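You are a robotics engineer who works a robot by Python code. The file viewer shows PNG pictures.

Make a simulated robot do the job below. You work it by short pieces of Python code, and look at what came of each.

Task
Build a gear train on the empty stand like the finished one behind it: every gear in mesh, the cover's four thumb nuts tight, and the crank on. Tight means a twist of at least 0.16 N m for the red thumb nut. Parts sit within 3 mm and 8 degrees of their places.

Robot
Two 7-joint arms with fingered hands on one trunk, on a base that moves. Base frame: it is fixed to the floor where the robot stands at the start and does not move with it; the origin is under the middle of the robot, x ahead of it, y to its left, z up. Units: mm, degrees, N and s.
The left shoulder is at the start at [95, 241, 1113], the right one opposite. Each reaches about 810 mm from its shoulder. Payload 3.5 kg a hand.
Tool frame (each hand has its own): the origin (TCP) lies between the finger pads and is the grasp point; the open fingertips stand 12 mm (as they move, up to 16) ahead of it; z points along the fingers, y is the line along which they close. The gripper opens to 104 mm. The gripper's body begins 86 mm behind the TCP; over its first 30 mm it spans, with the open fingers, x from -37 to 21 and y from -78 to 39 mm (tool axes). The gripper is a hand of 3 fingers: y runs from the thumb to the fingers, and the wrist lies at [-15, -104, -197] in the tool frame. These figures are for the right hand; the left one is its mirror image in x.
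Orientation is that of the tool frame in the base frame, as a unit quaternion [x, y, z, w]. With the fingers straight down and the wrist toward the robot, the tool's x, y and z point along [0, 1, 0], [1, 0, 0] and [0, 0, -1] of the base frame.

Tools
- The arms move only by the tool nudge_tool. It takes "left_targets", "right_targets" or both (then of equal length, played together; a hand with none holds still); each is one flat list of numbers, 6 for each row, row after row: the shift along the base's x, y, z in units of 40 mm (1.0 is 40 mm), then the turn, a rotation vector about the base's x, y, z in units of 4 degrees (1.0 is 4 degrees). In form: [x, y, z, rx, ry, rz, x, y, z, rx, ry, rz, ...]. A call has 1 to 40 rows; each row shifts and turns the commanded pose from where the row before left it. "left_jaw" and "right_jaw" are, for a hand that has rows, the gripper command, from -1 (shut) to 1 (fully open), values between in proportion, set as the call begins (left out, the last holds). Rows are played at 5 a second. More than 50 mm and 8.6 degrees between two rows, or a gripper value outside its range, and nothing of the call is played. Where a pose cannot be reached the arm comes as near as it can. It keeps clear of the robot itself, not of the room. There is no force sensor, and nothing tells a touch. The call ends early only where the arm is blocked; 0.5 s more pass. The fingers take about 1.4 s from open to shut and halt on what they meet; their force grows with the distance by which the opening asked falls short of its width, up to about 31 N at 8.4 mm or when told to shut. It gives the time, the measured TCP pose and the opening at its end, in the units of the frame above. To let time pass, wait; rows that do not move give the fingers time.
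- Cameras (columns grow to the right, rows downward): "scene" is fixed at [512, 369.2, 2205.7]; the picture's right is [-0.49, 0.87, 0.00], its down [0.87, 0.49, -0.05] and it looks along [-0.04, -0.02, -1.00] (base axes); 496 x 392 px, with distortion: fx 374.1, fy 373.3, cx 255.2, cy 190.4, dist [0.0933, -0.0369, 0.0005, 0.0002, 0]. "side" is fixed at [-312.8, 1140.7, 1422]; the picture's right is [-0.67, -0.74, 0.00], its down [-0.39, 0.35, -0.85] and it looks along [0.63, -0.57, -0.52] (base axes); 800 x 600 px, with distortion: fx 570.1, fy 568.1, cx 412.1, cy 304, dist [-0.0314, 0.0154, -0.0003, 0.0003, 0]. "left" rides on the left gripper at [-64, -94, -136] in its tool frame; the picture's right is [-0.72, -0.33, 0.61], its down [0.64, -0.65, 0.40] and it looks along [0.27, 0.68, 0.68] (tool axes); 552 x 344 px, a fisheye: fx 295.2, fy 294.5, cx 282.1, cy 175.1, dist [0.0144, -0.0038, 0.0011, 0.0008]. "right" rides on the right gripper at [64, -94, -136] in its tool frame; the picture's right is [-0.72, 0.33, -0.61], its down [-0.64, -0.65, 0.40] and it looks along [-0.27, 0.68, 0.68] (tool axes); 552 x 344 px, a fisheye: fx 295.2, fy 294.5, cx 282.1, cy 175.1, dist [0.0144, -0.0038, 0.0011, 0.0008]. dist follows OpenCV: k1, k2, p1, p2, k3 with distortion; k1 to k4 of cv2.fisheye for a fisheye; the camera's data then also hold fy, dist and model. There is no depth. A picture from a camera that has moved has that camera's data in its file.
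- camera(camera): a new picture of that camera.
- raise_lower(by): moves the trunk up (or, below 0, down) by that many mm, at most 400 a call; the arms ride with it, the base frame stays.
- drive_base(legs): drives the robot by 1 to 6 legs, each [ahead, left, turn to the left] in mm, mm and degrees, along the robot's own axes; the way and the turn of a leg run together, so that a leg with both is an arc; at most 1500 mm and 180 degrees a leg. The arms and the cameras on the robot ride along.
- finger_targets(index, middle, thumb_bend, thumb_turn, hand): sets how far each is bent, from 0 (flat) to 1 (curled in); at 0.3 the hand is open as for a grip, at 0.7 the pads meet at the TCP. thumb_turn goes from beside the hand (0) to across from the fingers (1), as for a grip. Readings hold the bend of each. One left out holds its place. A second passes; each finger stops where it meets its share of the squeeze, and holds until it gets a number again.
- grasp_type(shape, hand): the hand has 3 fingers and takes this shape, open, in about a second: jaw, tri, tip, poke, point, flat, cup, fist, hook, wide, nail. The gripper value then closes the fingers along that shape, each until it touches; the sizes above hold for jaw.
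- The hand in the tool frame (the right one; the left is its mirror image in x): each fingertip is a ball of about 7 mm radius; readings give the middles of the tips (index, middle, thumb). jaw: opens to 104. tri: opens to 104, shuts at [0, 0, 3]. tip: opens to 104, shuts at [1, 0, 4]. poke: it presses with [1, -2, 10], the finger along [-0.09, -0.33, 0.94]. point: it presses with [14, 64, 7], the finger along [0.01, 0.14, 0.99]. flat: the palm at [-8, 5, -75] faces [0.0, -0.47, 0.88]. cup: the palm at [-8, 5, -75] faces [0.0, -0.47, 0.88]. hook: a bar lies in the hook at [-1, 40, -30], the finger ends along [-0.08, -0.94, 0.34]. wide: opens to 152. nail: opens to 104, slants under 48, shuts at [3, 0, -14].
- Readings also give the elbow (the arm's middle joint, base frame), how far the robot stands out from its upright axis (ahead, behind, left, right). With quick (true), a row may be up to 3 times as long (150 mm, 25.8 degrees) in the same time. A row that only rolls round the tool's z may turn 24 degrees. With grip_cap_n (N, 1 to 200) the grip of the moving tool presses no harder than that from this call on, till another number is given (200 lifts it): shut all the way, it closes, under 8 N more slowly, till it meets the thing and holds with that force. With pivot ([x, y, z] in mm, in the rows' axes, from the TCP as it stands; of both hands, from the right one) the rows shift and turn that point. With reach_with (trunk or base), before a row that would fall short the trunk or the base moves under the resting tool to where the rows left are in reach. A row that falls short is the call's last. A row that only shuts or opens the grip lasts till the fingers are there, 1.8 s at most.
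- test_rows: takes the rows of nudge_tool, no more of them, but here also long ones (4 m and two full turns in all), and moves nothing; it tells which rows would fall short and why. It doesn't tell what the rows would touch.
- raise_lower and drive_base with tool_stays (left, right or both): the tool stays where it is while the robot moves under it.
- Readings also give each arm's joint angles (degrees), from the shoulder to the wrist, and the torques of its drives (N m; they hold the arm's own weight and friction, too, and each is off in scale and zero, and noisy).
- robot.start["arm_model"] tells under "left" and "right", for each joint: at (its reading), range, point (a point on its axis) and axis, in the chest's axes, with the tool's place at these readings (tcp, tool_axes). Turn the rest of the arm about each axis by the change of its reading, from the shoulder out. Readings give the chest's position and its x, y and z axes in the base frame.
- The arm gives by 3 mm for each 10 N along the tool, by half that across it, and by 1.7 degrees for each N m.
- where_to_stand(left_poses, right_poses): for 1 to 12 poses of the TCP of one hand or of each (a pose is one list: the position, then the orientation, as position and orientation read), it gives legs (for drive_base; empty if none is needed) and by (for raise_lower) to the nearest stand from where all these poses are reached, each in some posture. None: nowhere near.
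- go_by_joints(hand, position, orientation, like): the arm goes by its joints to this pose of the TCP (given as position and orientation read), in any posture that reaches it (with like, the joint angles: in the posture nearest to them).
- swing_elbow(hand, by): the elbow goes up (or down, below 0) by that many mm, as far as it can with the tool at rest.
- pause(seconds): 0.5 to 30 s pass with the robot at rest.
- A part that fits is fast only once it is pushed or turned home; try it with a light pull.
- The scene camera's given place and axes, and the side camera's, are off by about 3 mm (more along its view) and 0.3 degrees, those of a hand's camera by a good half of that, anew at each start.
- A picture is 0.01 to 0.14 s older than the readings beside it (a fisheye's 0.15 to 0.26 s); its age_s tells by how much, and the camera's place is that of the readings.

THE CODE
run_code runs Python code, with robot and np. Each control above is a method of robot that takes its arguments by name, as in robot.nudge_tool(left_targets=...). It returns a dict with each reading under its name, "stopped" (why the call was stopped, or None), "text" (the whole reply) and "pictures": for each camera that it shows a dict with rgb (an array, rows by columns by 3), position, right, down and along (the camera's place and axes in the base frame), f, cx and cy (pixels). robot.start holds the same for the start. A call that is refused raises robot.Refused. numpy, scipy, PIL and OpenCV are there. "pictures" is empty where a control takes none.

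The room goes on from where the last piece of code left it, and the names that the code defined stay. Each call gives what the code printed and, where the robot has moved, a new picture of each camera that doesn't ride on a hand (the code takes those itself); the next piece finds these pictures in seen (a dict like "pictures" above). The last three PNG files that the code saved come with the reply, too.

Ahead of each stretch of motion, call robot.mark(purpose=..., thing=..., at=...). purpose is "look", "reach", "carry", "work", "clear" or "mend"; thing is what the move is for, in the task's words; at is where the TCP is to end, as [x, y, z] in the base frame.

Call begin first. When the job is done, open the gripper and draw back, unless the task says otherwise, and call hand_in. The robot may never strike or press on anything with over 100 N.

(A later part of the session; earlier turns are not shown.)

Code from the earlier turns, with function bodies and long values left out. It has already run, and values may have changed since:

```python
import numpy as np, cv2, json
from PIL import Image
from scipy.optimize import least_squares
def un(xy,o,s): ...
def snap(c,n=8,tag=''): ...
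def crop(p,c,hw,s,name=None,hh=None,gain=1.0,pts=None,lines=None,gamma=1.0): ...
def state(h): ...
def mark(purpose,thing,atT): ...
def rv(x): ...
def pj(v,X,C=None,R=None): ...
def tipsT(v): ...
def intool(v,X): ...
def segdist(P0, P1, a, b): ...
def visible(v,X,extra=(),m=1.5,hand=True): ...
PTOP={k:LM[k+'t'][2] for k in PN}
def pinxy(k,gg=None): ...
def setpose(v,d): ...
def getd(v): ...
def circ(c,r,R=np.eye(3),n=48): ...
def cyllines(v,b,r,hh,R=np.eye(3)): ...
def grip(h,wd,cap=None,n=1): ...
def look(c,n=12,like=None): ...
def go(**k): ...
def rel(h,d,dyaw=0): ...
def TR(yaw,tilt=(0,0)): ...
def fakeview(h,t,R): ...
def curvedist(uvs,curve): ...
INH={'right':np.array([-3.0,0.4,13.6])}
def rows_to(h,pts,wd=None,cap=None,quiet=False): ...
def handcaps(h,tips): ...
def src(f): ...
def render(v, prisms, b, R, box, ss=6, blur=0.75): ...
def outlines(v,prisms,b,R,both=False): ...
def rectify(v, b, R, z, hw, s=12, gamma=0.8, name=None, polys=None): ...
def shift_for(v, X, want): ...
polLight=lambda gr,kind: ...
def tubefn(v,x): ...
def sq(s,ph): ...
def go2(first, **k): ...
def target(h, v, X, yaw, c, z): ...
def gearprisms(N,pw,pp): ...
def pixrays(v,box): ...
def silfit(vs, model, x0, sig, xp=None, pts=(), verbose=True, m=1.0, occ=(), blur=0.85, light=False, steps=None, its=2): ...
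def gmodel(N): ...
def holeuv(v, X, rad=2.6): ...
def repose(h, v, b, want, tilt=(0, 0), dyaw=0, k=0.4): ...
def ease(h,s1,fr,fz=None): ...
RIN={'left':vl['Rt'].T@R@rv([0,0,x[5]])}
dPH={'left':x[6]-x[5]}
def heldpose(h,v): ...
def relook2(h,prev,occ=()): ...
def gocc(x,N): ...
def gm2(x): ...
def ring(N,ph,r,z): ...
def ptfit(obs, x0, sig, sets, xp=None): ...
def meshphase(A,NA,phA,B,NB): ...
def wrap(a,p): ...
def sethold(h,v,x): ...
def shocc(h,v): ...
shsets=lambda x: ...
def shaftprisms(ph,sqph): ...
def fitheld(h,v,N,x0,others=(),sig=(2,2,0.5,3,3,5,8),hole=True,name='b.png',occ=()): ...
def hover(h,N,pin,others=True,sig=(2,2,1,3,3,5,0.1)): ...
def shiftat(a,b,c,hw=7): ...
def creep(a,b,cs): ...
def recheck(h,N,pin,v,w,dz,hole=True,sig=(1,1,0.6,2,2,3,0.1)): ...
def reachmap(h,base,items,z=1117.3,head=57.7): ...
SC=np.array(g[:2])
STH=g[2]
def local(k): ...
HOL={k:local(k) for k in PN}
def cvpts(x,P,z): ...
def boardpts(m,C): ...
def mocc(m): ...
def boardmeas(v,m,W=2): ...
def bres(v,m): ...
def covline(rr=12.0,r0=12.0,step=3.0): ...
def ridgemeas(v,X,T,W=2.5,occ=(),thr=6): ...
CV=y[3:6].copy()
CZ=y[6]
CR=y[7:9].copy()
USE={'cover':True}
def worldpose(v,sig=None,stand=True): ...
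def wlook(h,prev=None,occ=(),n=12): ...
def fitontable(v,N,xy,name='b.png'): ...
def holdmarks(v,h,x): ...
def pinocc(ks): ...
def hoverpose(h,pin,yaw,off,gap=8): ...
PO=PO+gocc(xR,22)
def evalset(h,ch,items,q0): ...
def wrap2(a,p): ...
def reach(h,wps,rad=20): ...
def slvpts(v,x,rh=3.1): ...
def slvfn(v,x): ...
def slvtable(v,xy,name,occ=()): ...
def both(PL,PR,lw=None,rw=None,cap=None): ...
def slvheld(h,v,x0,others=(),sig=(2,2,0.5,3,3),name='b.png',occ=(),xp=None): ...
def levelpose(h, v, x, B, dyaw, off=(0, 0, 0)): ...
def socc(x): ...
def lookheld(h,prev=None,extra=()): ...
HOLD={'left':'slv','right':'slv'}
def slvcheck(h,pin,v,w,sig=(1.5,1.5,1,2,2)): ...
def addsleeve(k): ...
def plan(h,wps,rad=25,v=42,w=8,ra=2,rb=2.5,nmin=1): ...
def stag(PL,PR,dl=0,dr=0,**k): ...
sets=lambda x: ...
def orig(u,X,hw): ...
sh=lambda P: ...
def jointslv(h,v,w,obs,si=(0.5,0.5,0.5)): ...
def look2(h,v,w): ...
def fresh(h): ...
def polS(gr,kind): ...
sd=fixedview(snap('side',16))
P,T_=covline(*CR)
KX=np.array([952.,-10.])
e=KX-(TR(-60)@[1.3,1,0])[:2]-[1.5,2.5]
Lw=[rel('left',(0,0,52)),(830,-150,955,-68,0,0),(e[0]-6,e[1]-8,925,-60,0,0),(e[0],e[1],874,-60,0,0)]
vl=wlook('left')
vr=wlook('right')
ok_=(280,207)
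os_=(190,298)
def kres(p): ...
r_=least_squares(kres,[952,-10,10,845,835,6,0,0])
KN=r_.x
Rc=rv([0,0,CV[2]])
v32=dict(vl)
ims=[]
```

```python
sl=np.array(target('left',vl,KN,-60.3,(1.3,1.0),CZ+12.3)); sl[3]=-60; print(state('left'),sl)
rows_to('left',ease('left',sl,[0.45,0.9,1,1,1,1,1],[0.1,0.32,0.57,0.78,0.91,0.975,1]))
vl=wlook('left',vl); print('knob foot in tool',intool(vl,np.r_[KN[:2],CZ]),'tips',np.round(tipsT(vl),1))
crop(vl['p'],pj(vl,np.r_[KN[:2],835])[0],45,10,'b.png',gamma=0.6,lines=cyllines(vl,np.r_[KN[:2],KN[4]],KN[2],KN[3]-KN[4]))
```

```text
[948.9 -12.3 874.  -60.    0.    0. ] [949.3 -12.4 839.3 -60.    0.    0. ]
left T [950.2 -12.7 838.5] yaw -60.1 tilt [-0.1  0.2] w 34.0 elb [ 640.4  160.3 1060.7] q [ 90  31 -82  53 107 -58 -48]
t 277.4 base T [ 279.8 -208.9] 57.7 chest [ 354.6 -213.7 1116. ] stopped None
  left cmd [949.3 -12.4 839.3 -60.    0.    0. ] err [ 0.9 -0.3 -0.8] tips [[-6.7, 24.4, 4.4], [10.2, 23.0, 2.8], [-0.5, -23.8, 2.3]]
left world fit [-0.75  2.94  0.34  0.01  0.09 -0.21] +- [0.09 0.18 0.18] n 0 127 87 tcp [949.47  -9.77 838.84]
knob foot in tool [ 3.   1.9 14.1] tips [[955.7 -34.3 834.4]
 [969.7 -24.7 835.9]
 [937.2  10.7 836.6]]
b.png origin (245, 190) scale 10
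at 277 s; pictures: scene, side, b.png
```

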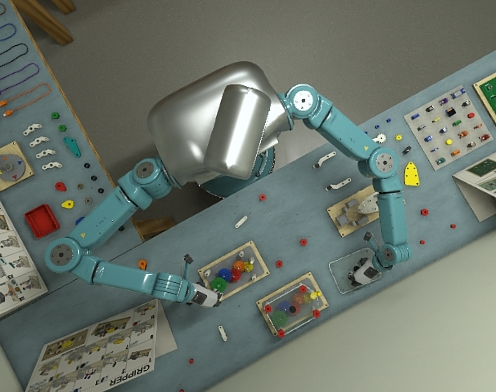

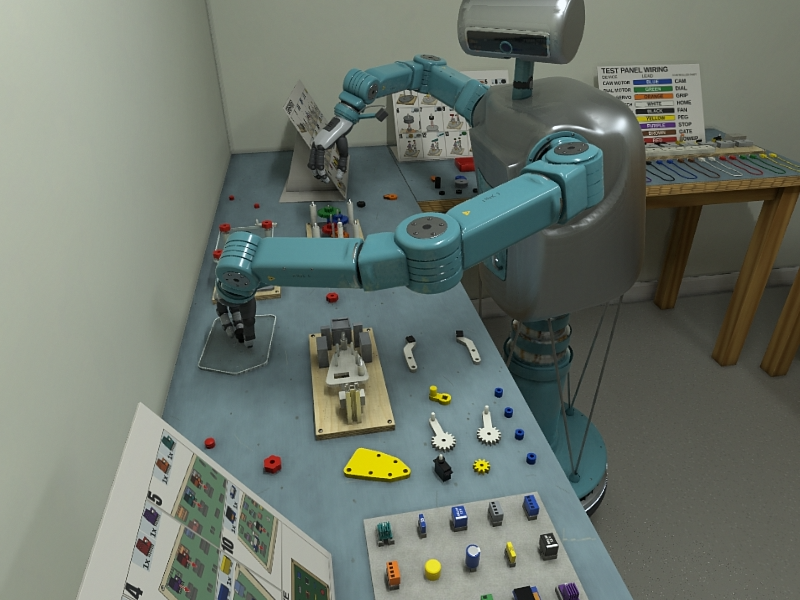

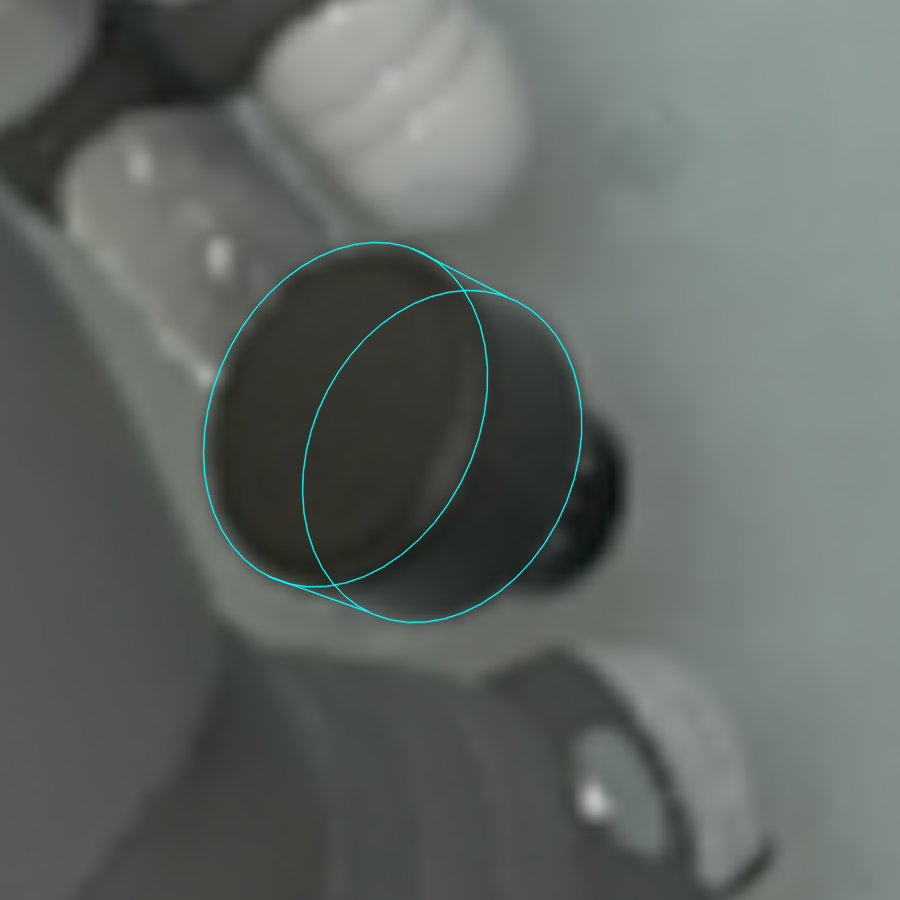

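```python
s0=state('left')
rows_to('left',[s0+[1.0,0,-1.1,0,0,0],s0+[1.5,0,-2.0,0,0,0]])
r=grip('left',-10,cap=10,n=2)
def covX(x,Pl): return x[:3]+np.c_[Pl,np.zeros(len(Pl))]@(rv([x[3],x[4],0])@rv([0,0,x[5]])).T
CP,CT=covline(*CR)
def covfit(vs,x0,sig,occ=(),Ws=(4,2.5,2,1.5),thr=6,xp=None,verbose=True):
    x=np.array(x0,float); xp=x.copy() if xp is None else np.array(xp,float)
    for W in Ws:
        R=rv([x[3],x[4],0])@rv([0,0,x[5]]); X=covX(x,CP); T=np.c_[CT,np.zeros(len(CT))]@R.T
        ms=[(v,*ridgemeas(v,X,T,W=W,occ=occ,thr=thr)) for v in vs]
        def res(d):
            X=covX(xp+d,CP); e=np.concatenate([((pj(v,X[i])-q)*n).sum(1) for v,i,q,n in ms])/0.4
            return np.r_[e/(1+(e/(W*0.6))**2)**0.35,d/np.array(sig)]
        r=least_squares(res,x-xp,method='lm'); x=xp+r.x
    sd_=np.sqrt(np.diag(np.linalg.inv(r.jac.T@r.jac))); X=covX(x,CP)
    if verbose:
        with np.printoptions(precision=2): print('cover',x,'+-',sd_,[(len(i),round(float(np.median(np.abs(((pj(v,X[i])-q)*n).sum(1)))),2) if len(i) else None) for v,i,q,n in ms])
    return x,ms
v=look('left'); setpose(v,getd(vl)); v['occ']=PO; USE['cover']=False; worldpose(v); vl=v
xc,ms=covfit([vl],np.r_[CV[:2],CZ,0,0,CV[2]],[3,3,0.5,0.3,0.3,3])
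KL=np.array([-5.9,-5.3]); c=intool(vl,covX(xc,KL[None])[0]); print('knob foot in tool',c,'radii',np.linalg.norm(np.array(r['left_fingertips'])[:,:2]-c[:2],axis=1))
crop(vl['p'],pj(vl,np.r_[KN[:2],835])[0],45,10,'b.png',gamma=0.6)
```

```text
left T [950.6 -12.5 836.8] yaw -60.1 tilt [-0.1  0.2] w 33.9 elb [ 646.1  157.  1061.1] q [ 90  31 -82  52 107 -58 -48]
t 278.1 base T [ 279.8 -208.9] 57.7 chest [ 354.1 -213.8 1116.1] stopped None
  left cmd [950.8 -12.4 837.3 -60.    0.    0. ] err [-0.3 -0.1 -0.5] tips [[-5.6, 22.5, 4.4], [10.2, 23.0, 2.8], [-0.1, -25.5, 3.4]]
left T [951.7 -12.6 837.5] yaw -60.1 tilt [-0.   0.4] w 16.7 elb [ 643.1  152.9 1061.5] q [ 90  31 -82  52 107 -58 -48]
t 279.0 base T [ 279.8 -208.9] 57.7 chest [ 354.2 -213.8 1116. ] stopped None
tips [[-5.6, 14.9, 3.4], [11.4, 14.0, 3.6], [1.0, -17.3, 2.8]] bend [0.63, 0.65, 0.63, 1.0]
left world fit [-0.7   2.55 -0.14  0.08 -0.06 -0.04] +- [0.41 0.49 0.54] n 0 126 0 tcp [951.   -10.06 837.36]
cover [958.79  -5.63 824.47   0.04  -0.17  -4.64] +- [0.1  0.31 0.19 0.17 0.13 0.1 ] [(89, 0.11)]
knob foot in tool [ 1.1  1.1 12.9] radii [15.4 16.5 18.4]
b.png origin (245, 190) scale 10
at 279 s; pictures: scene, side, b.png
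```

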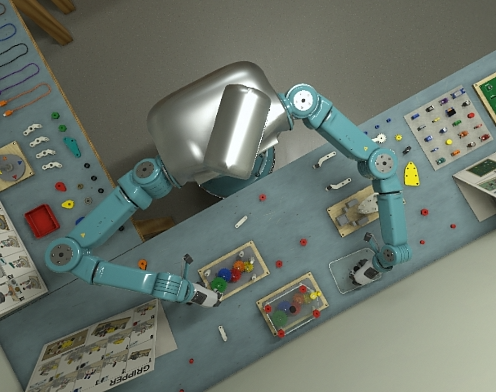

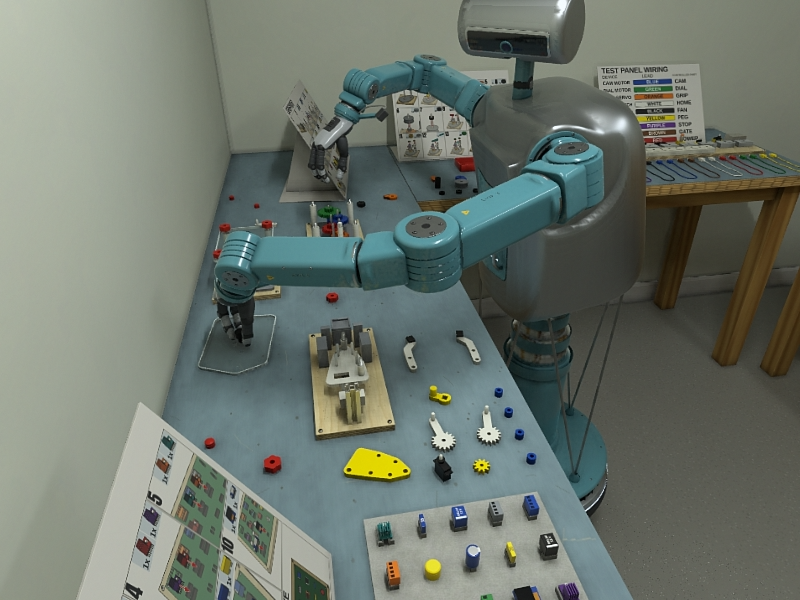

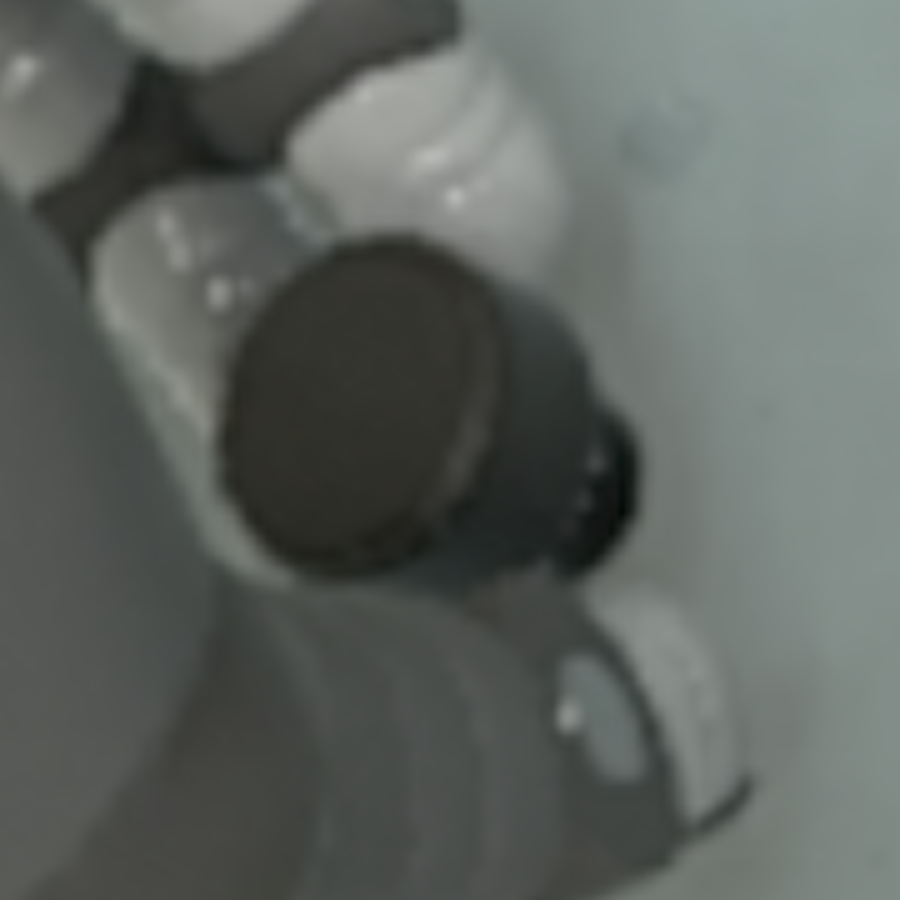

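```python
def setcov(h,v,x): INH[h]=intool(v,x[:3]); RIN[h]=v['Rt'].T@rv([x[3],x[4],0])@rv([0,0,x[5]]); dPH[h]=0
setcov('left',vl,xc)
mark('carry','cover',(753,-410,910))
s0=state('left')
r=rows_to('left',[s0+[0,0,z,0,0,0] for z in (1.2,2.8,5,8,12,16,19,20)])
v=look('left'); setpose(v,getd(vl)); v['occ']=PO; worldpose(v); vl=v
x0=heldpose('left',vl)[:6]; print(x0)
xc,ms=covfit([vl],x0,[3,3,3,4,4,4],Ws=(7,5,3,2,1.5)); print('knob foot in tool',intool(vl,covX(xc,KL[None])[0]))
crop(vl['p'],(380,220),172,3,'a.png',hh=124,lines=[pj(vl,covX(xc,CP))],pts=ms[0][2])
```

```text
left T [950.5 -12.8 855.8] yaw -60.1 tilt [-0.1  0.2] w 14.1 elb [ 643.2  162.1 1069.3] q [ 92  32 -81  54 107 -60 -46]
t 281.0 base T [ 279.8 -208.9] 57.7 chest [ 354.6 -213.7 1116. ] stopped None
  left cmd [950.8 -12.4 857.3 -60.    0.    0. ] err [-0.3 -0.4 -1.5] tips [[-5.7, 13.8, 3.2], [11.9, 12.5, 2.9], [-0.1, -16.2, 2.9]]
left world fit [ 0.08  2.48 -0.87  0.07 -0.02 -0.03] +- [0.41 0.45 0.54] n 0 139 0 tcp [950.58 -10.29 854.93]
[958.4  -5.9 842.1   0.   -0.3  -4.6]
cover [958.53  -5.51 841.66  -0.55   0.92  -5.79] +- [0.11 0.37 0.22 0.19 0.15 0.11] [(90, 0.08)]
knob foot in tool [ 1.4  0.7 13.1]
a.png origin (208, 96) scale 3
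at 281 s; pictures: scene, side, a.png
```

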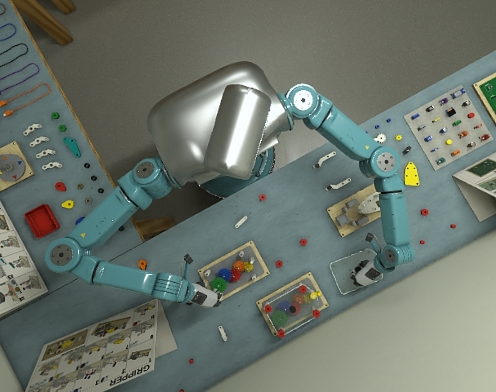

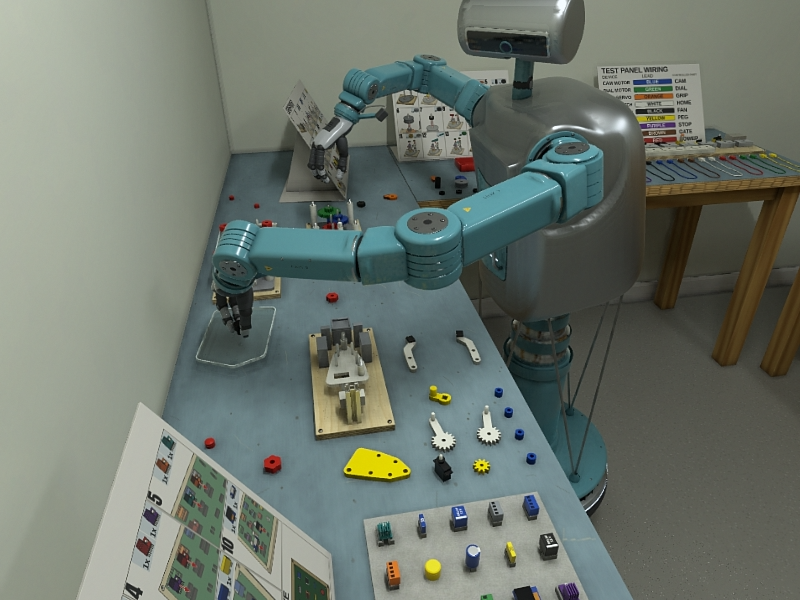

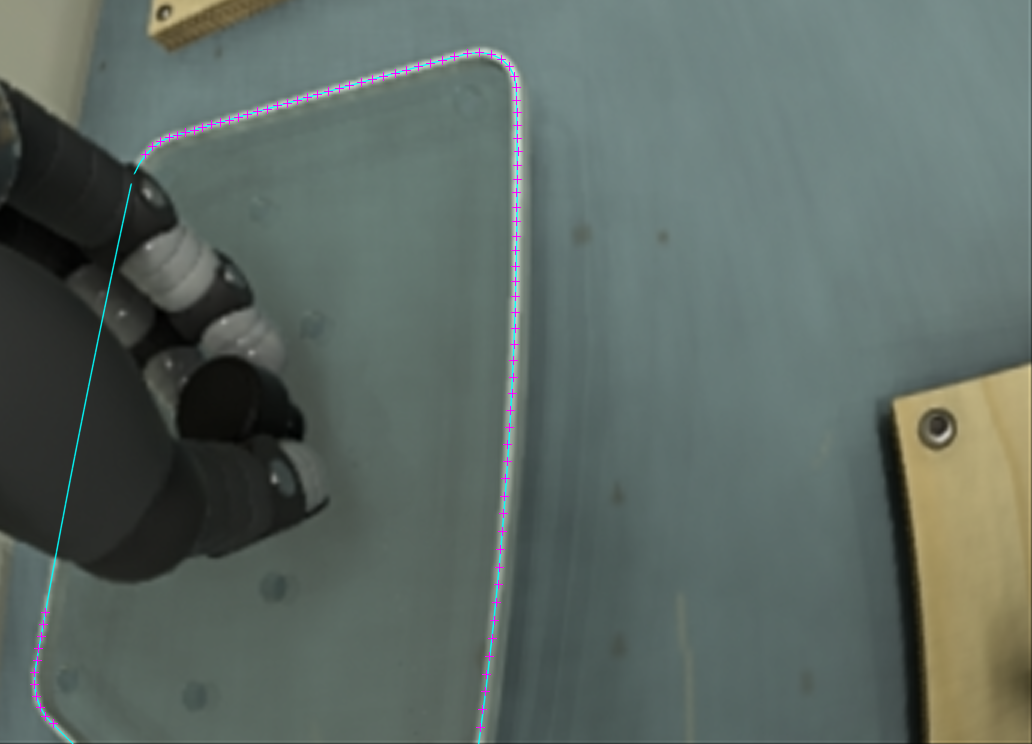

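```python
setcov('left',vl,xc); HOLD['left']=None
def covcmd(v,x,z,k=0):
    return repose('left',v,x[:3],np.r_[SC,z],tilt=(-x[3],-x[4]),dyaw=STH-x[5],k=k)
hl=covcmd(vl,xc,926.5); hl[:3]+=[-1.2,0.3,1.5]; print(hl,SC,STH)
Lw=[rel('left',(-5,0,85)),(865,-130,968,-57,0,0),(hl[0]+8,hl[1]+25,962,*hl[3:]),hl]
Rw=[(748,-550,958,17,0,0),(743,-619,951,9,0,0)]
stag(plan('left',Lw,rad=28,v=32,ra=4,rb=4),plan('right',Rw,rad=25))
def covlook(vl,vr,sig=(2,2,2,2,2,2),Ws=(5,3,2,1.5)):
    vl=lookheld('left',vl); x0=heldpose('left',vl)[:6]
    vr=lookheld('right',vr); print('by hand',np.round(x0,2))
    x1,ms=covfit([vl],x0,sig,Ws=Ws)
    x,ms=covfit([vl,vr],x1,sig,xp=x0,Ws=(3,2,1.5)); setcov('left',vl,x); R=rv([x[3],x[4],0])
    H=covX(x,np.array([HOL[k] for k in HOL]))-5*R[:,2]
    for k,h_ in zip(HOL,H):
        if k[0]=='s' or k=='p0': print(k,'pin-hole',np.round(pinxy(k)-h_[:2],2),'gap %.1f'%(h_[2]-(907.2 if k=='p0' else PTOP[k])))
    crop(vl['p'],(380,200),172,3,'a.png',hh=144,lines=[pj(vl,covX(x,CP))],pts=ms[0][2])
    crop(vr['p'],(120,105),120,4,'b.png',hh=105,lines=[pj(vr,covX(x,CP))],pts=ms[1][2] if len(ms[1][1]) else None)
    return vl,vr,x
vl,vr,xc=covlook(None,None)
```

```text
[ 750.6 -412.2  943.5  -53.3    0.7   -0.8] [ 759.1 -404.6] 0.9245869579917273
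left T [ 751.2 -412.8  942. ] yaw -53.2 tilt [ 0.3 -0.6] w 14.4 elb [ 669.   -44.5 1141.8] q [107  -8 -91  82  71 -60  43]
right T [ 742.9 -619.1  950.1] yaw 9.0 tilt [-0.1  0.3] w 22.1 elb [ 385.5 -755.  1110.1] q [ 130   93 -110  121 -100   63 -159]
t 285.7 base T [ 279.8 -208.9] 57.7 chest [ 354.1 -211.9 1119.8] stopped None
  left cmd [ 750.6 -412.2  943.5  -53.3    0.7   -0.8] err [ 0.6 -0.5 -1.5] tips [[-5.7, 13.8, 3.2], [11.9, 12.5, 2.9], [-0.1, -16.2, 2.9]]
  right cmd [ 743. -619.  951.    9.    0.    0.] err [-0.1 -0.1 -0.9] tips [[5.9, 18.9, 4.6], [-11.1, 19.1, 4.4], [-0.5, -19.9, 3.0]]
left stand fit [ 1.58  2.4  -1.67  0.06  0.07 -0.13] +- [0.29 0.18 0.37] n 171 med 0.11 tcp [ 752.78 -410.37  940.33]
right stand fit [ 2.88  2.05 -1.17  0.07  0.1   0.08] +- [0.33 0.2  0.76] n 186 med 0.07 tcp [ 745.77 -617.09  948.93]
by hand [ 760.3 -404.6  927.2   -0.2    0.1    1. ]
cover [ 760.65 -404.67  927.39   -0.2    -0.02    0.11] +- [0.13 0.33 0.19 0.2  0.14 0.11] [(89, 0.1)]
cover [ 760.86 -404.19  927.36   -0.62   -0.14    0.1 ] +- [0.09 0.04 0.15 0.09 0.08 0.06] [(90, 0.16), (91, 0.11)]
p0 pin-hole [-2.9 -0.5] gap 14.3
s1 pin-hole [-2.6 -1. ] gap 18.7
s2 pin-hole [-2.6  0.3] gap 18.9
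s3 pin-hole [-0.7  0.3] gap 20.4
s4 pin-hole [-0.7 -1. ] gap 20.2
a.png origin (208, 56) scale 3
b.png origin (0, 0) scale 4
at 286 s; pictures: scene, side, a.png, b.png
```

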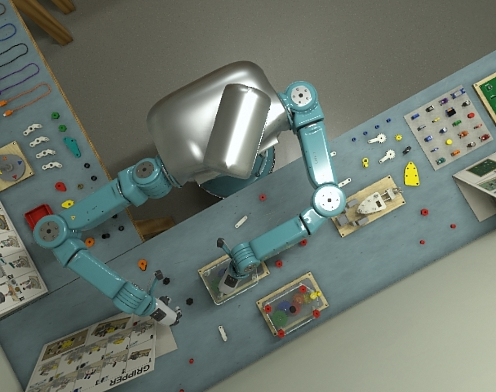

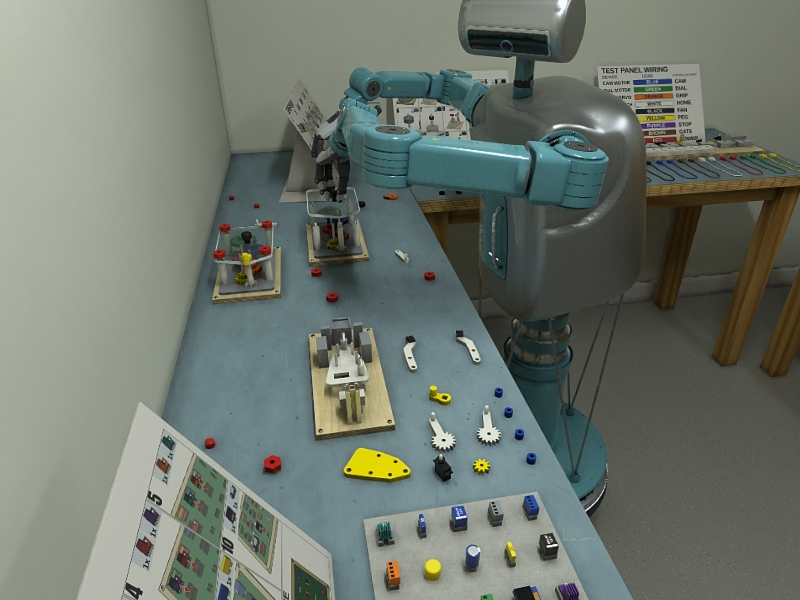

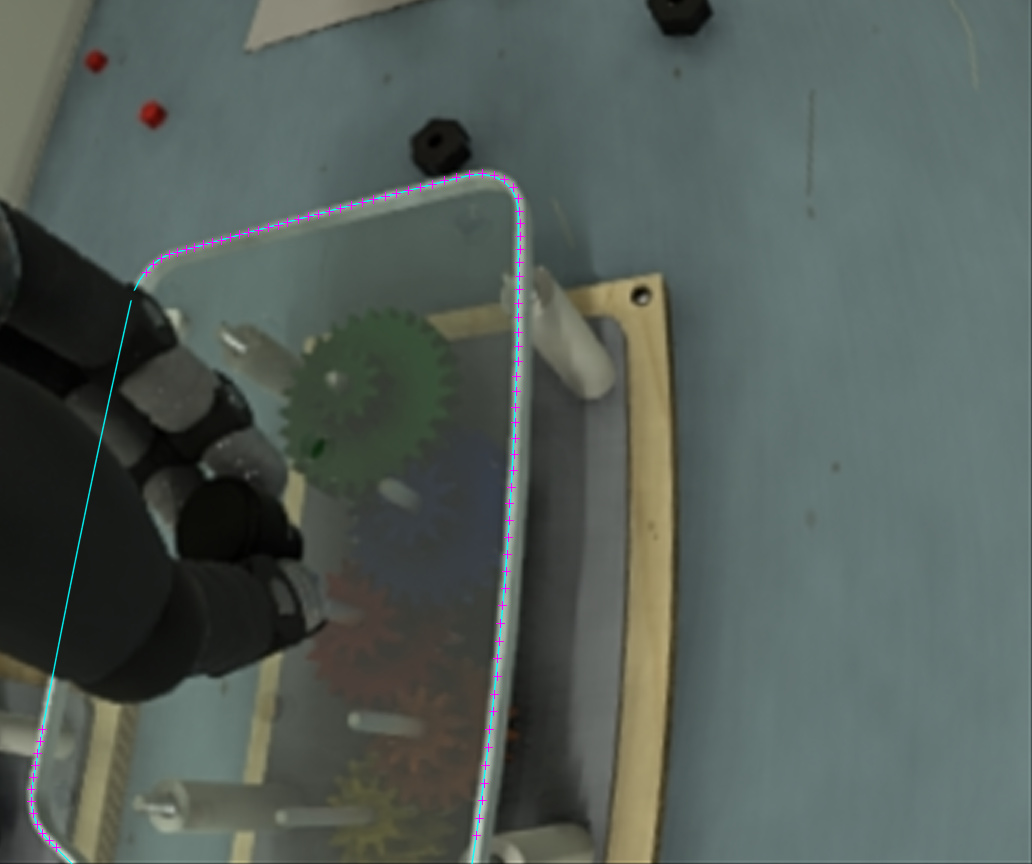

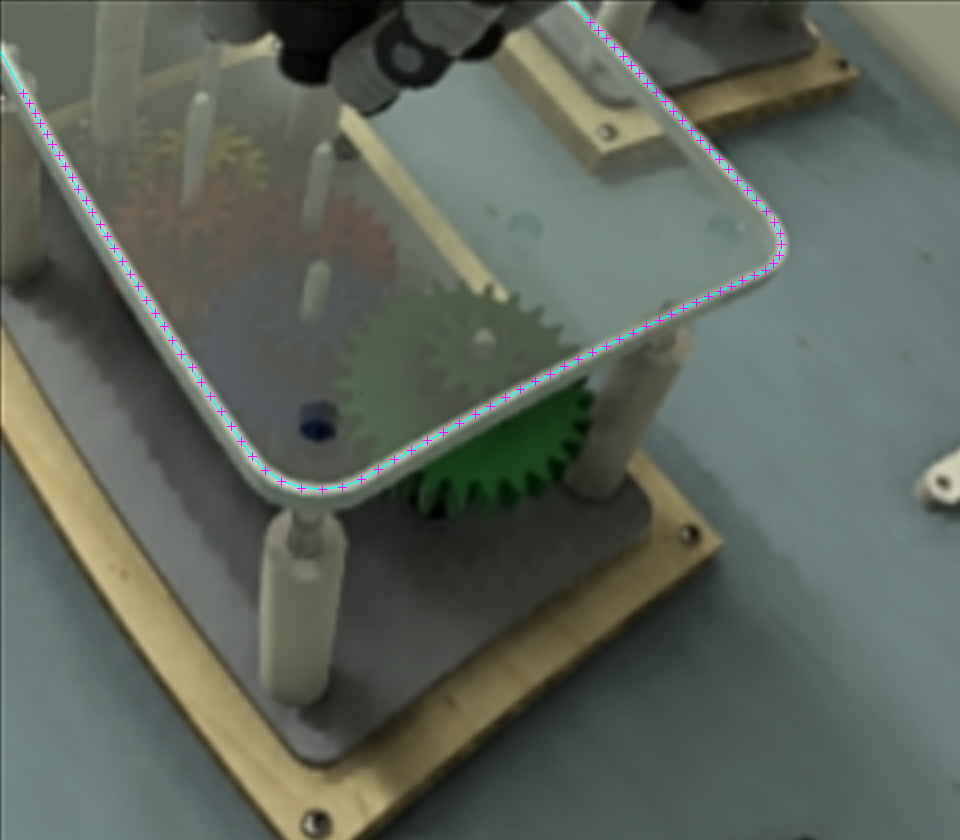

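```python
s1=covcmd(vl,xc,914.8,k=0.3); print(state('left'),s1)
rows_to('left',ease('left',s1,[0.4,0.8,1,1,1],[0.2,0.5,0.8,0.95,1]))
vl,vr,xc=covlook(vl,vr)
```

```text
[ 750.6 -412.2  943.5  -53.3    0.7   -0.8] [ 749.3 -412.8  930.9  -52.5    1.3   -0.7]
left T [ 749.1 -414.   929.2] yaw -52.4 tilt [ 1.3 -0.7] w 14.4 elb [ 667.9  -48.4 1135.2] q [106  -9 -92  81  69 -60  44]
t 286.9 base T [ 279.8 -208.9] 57.7 chest [ 354.4 -212.  1119.7] stopped None
  left cmd [ 749.3 -412.8  930.9  -52.5    1.3   -0.7] err [-0.1 -1.1 -1.7] tips [[-5.7, 13.8, 3.2], [11.9, 12.5, 2.9], [-0.1, -16.2, 2.9]]
left stand fit [ 2.04  2.89 -0.36 -0.03  0.13 -0.17] +- [0.26 0.15 0.35] n 163 med 0.11 tcp [ 751.16 -411.07  928.84]
right stand fit [ 2.55  2.03 -0.39  0.11  0.06  0.08] +- [0.39 0.25 0.78] n 158 med 0.05 tcp [ 745.67 -617.08  949.41]
by hand [ 759.1 -404.6  916.     0.2   -0.1    0.9]
cover [ 758.94 -405.04  915.96    0.49    0.06    0.78] +- [0.14 0.33 0.2  0.2  0.14 0.11] [(89, 0.1)]
cover [ 759.13 -404.64  915.89    0.12   -0.11    0.78] +- [0.09 0.04 0.14 0.09 0.08 0.06] [(90, 0.15), (91, 0.1)]
p0 pin-hole [-0.2  0. ] gap 3.8
s1 pin-hole [-0.2 -0.1] gap 8.0
s2 pin-hole [-0.2  0.2] gap 8.2
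s3 pin-hole [0.1 0.2] gap 7.9
s4 pin-hole [ 0.1 -0.1] gap 7.7
a.png origin (208, 56) scale 3
b.png origin (0, 0) scale 4
at 287 s; pictures: scene, side, a.png, b.png
```

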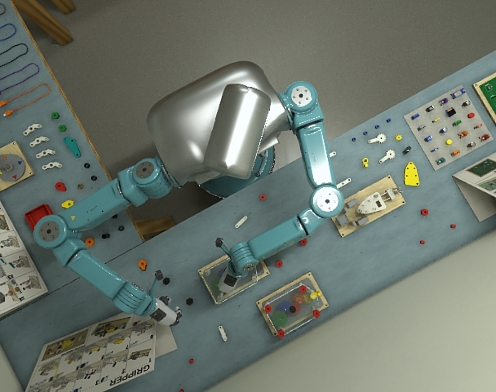

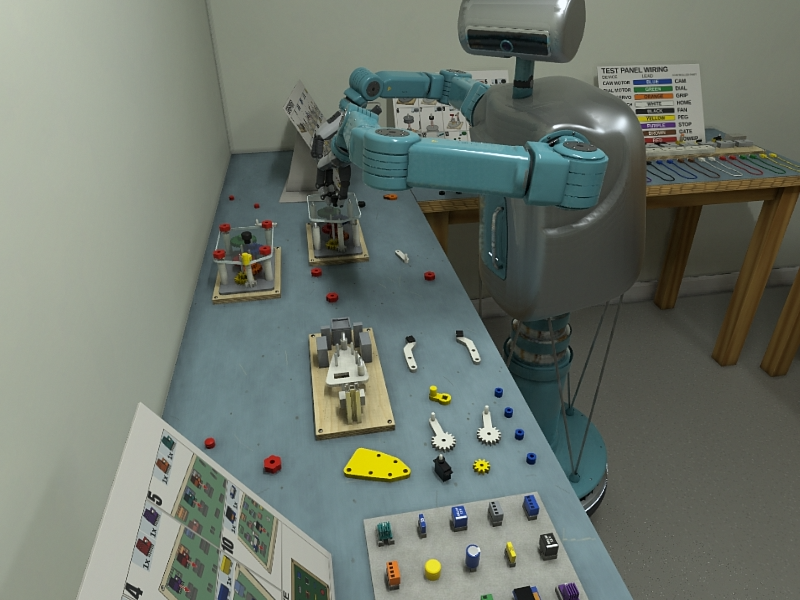

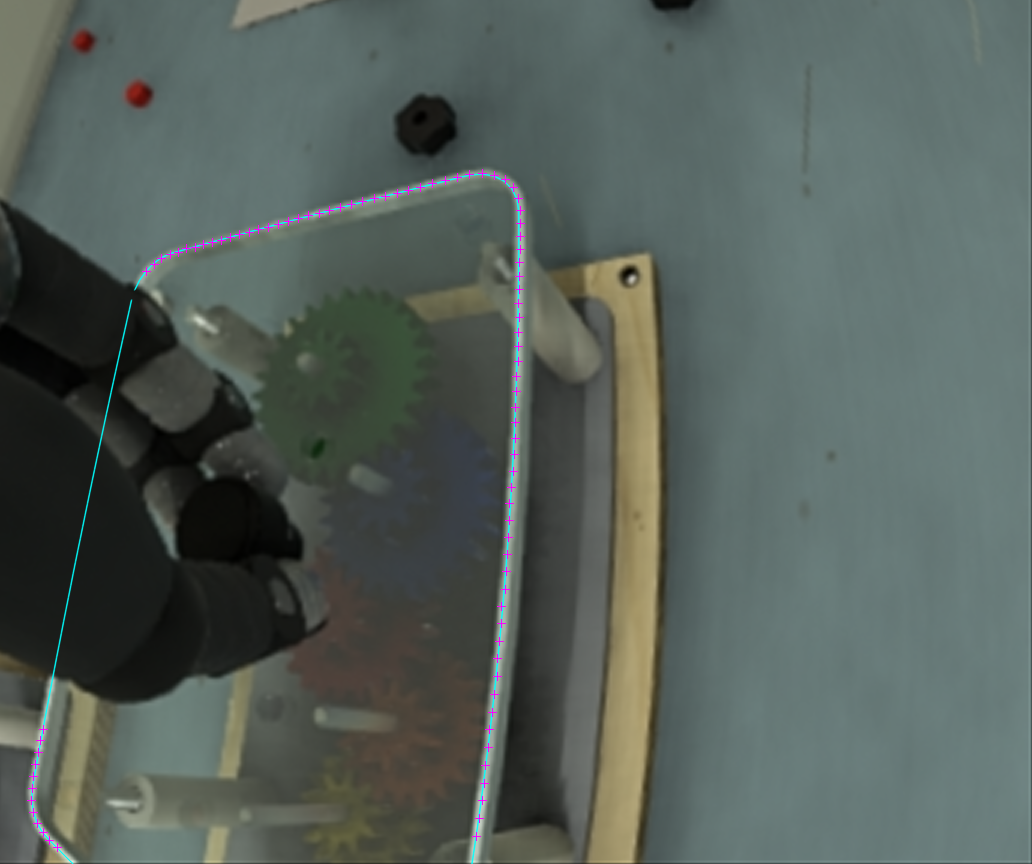

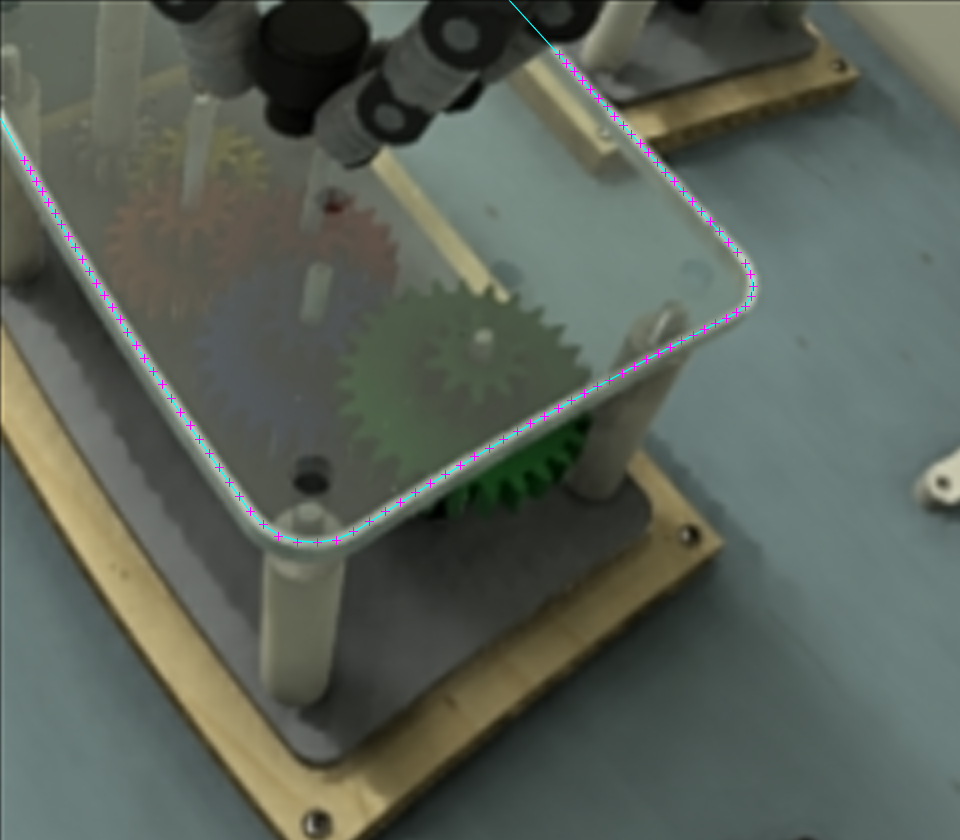

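```python
s0=state('left')
rows_to('left',[s0+[0,0,-z,0,0,0] for z in (1.3,3,4.8,6.6,8.4,10,11.3)])
vl,vr,xc=covlook(vl,vr)
```

```text
left T [ 749.4 -413.2  917.1] yaw -52.5 tilt [ 1.  -0.7] w 14.4 elb [ 670.2  -49.4 1128. ] q [105  -9 -93  81  68 -60  45]
t 288.6 base T [ 279.8 -208.9] 57.7 chest [ 354.4 -212.  1119.7] stopped None
  left cmd [ 749.3 -412.8  919.6  -52.5    1.3   -0.7] err [ 0.2 -0.3 -2.5] tips [[-5.7, 13.8, 3.2], [11.9, 12.5, 2.9], [-0.1, -16.2, 2.9]]
left stand fit [ 1.92  2.48  0.56  0.06  0.01 -0.11] +- [0.22 0.13 0.34] n 156 med 0.10 tcp [ 751.37 -410.69  917.66]
right stand fit [ 2.57  2.13 -0.37  0.1   0.06  0.08] +- [0.41 0.25 0.76] n 160 med 0.06 tcp [ 745.69 -616.99  949.43]
by hand [ 759.4 -404.3  904.7   -0.    -0.2    0.8]
cover [ 759.18 -404.62  904.8     0.38   -0.06    0.73] +- [0.13 0.32 0.2  0.19 0.14 0.11] [(89, 0.09)]
cover [ 759.39 -404.3   904.7     0.06   -0.23    0.78] +- [0.09 0.04 0.14 0.08 0.08 0.06] [(90, 0.16), (91, 0.08)]
p0 pin-hole [-0.5 -0.3] gap -7.4
s1 pin-hole [-0.5 -0.4] gap -3.4
s2 pin-hole [-0.5 -0.2] gap -3.0
s3 pin-hole [-0.1 -0.2] gap -3.1
s4 pin-hole [-0.1 -0.4] gap -3.5
a.png origin (208, 56) scale 3
b.png origin (0, 0) scale 4
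at 289 s; pictures: scene, side, a.png, b.png
```

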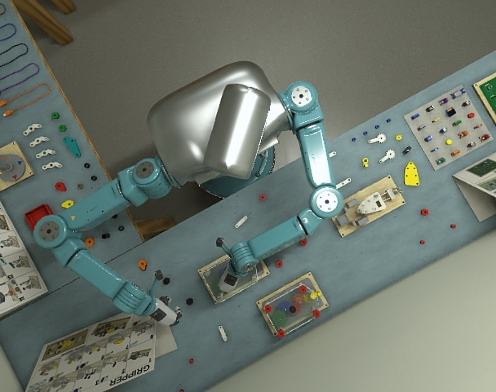

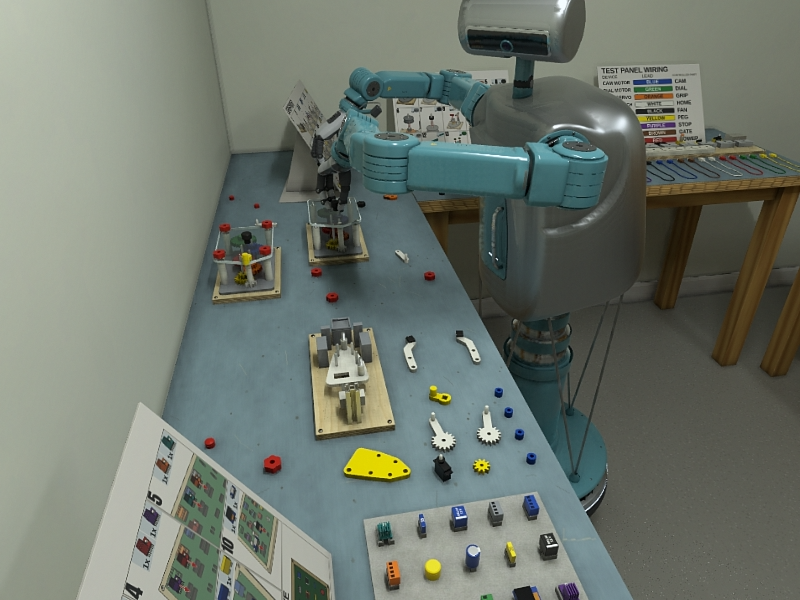

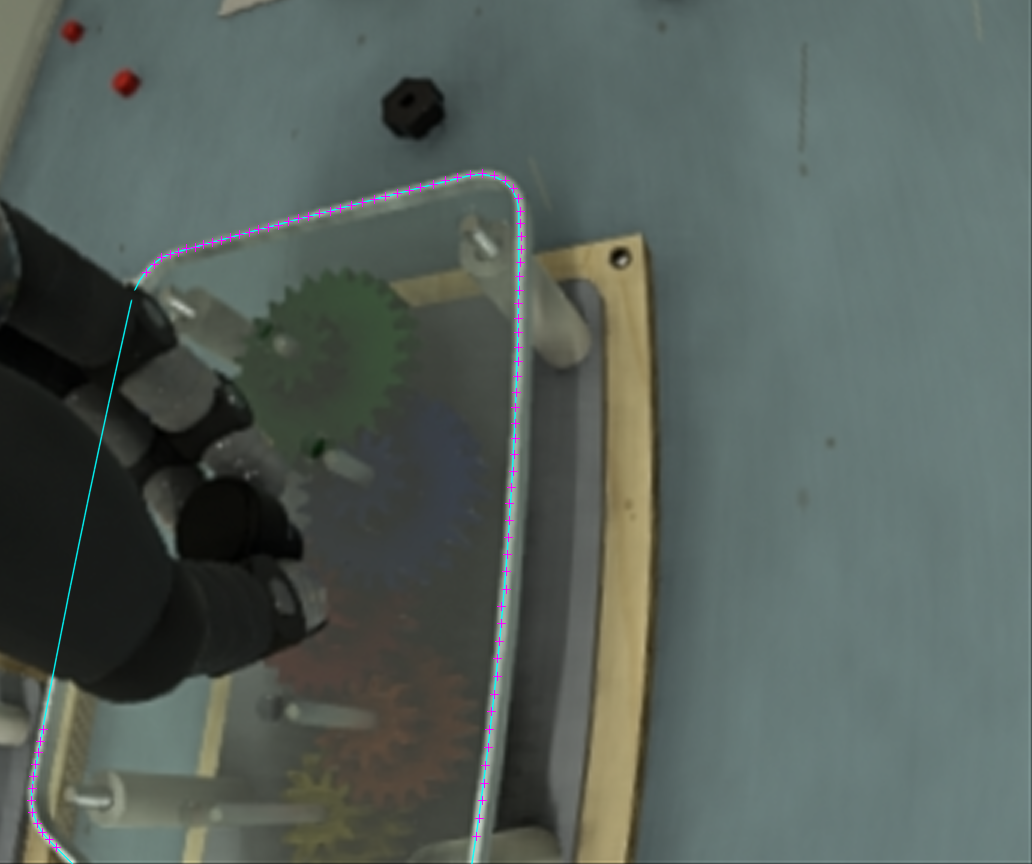

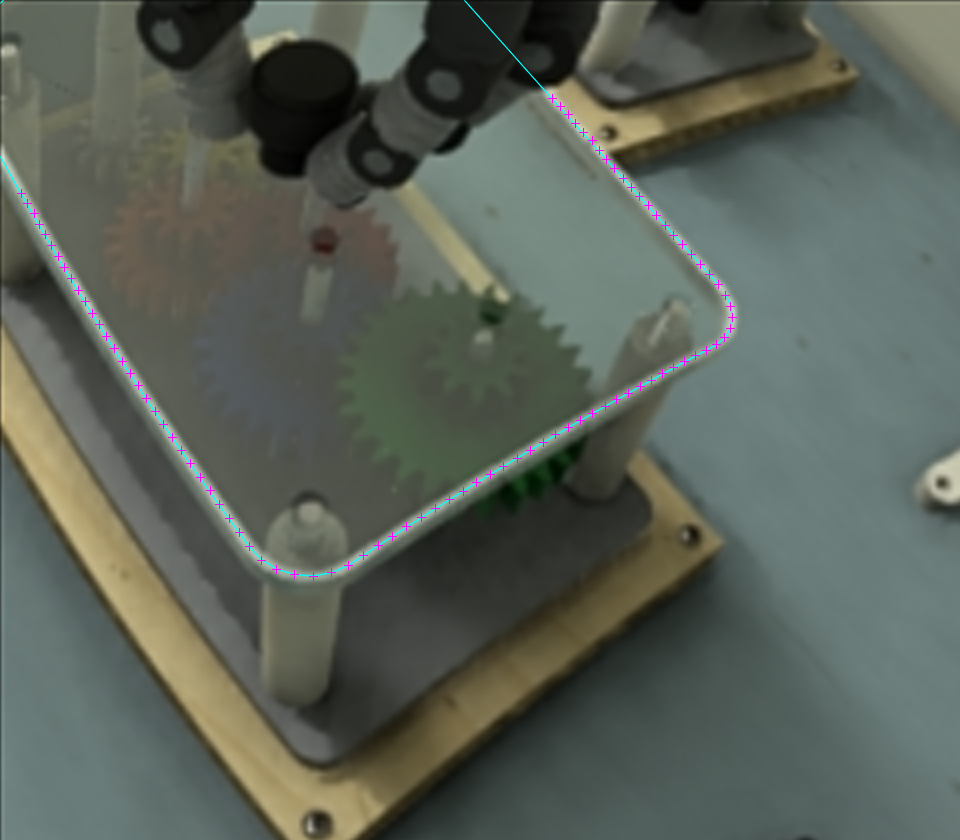

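```python
s0=state('left')
rows_to('left',[s0+[-0.15,-0.15,-z,0,0,0] for z in (1.3,2.9,4.4,5.7,6.7,7.3)])
vl,vr,xc=covlook(vl,vr)
```

```text
left T [ 749.7 -412.8  911.3] yaw -52.6 tilt [ 1.2 -0.7] w 14.5 elb [ 670.2  -47.4 1115.7] q [103  -9 -92  82  66 -61  45]
t 290.0 base T [ 279.8 -208.9] 57.7 chest [ 354.8 -211.9 1116.5] stopped None
  left cmd [ 749.1 -413.   912.3  -52.5    1.3   -0.7] err [ 0.6  0.2 -1. ] tips [[-5.7, 13.8, 3.2], [11.9, 12.5, 2.9], [-0.1, -16.2, 2.9]]
left stand fit [ 1.73  1.87 -1.04 -0.05  0.09 -0.08] +- [0.2  0.11 0.34] n 153 med 0.11 tcp [ 751.41 -410.91  910.26]
right stand fit [ 2.86  2.3  -0.78  0.03  0.06  0.07] +- [0.4  0.22 0.76] n 163 med 0.06 tcp [ 745.67 -616.89  949.22]
by hand [ 759.4 -404.5  897.3    0.1   -0.2    0.7]
cover [ 759.24 -404.86  897.36   -0.02    0.04    0.82] +- [0.14 0.32 0.2  0.19 0.14 0.11] [(90, 0.11)]
cover [ 759.32 -404.5   897.37   -0.29   -0.1     0.81] +- [0.09 0.05 0.14 0.09 0.08 0.06] [(90, 0.12), (91, 0.07)]
p0 pin-hole [-0.4 -0.1] gap -15.2
s1 pin-hole [-0.4 -0.2] gap -10.9
s2 pin-hole [-0.4  0. ] gap -10.8
s3 pin-hole [-0.1  0. ] gap -10.1
s4 pin-hole [-0.1 -0.1] gap -10.3
a.png origin (208, 56) scale 3
b.png origin (0, 0) scale 4
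at 290 s; pictures: scene, side, a.png, b.png
```

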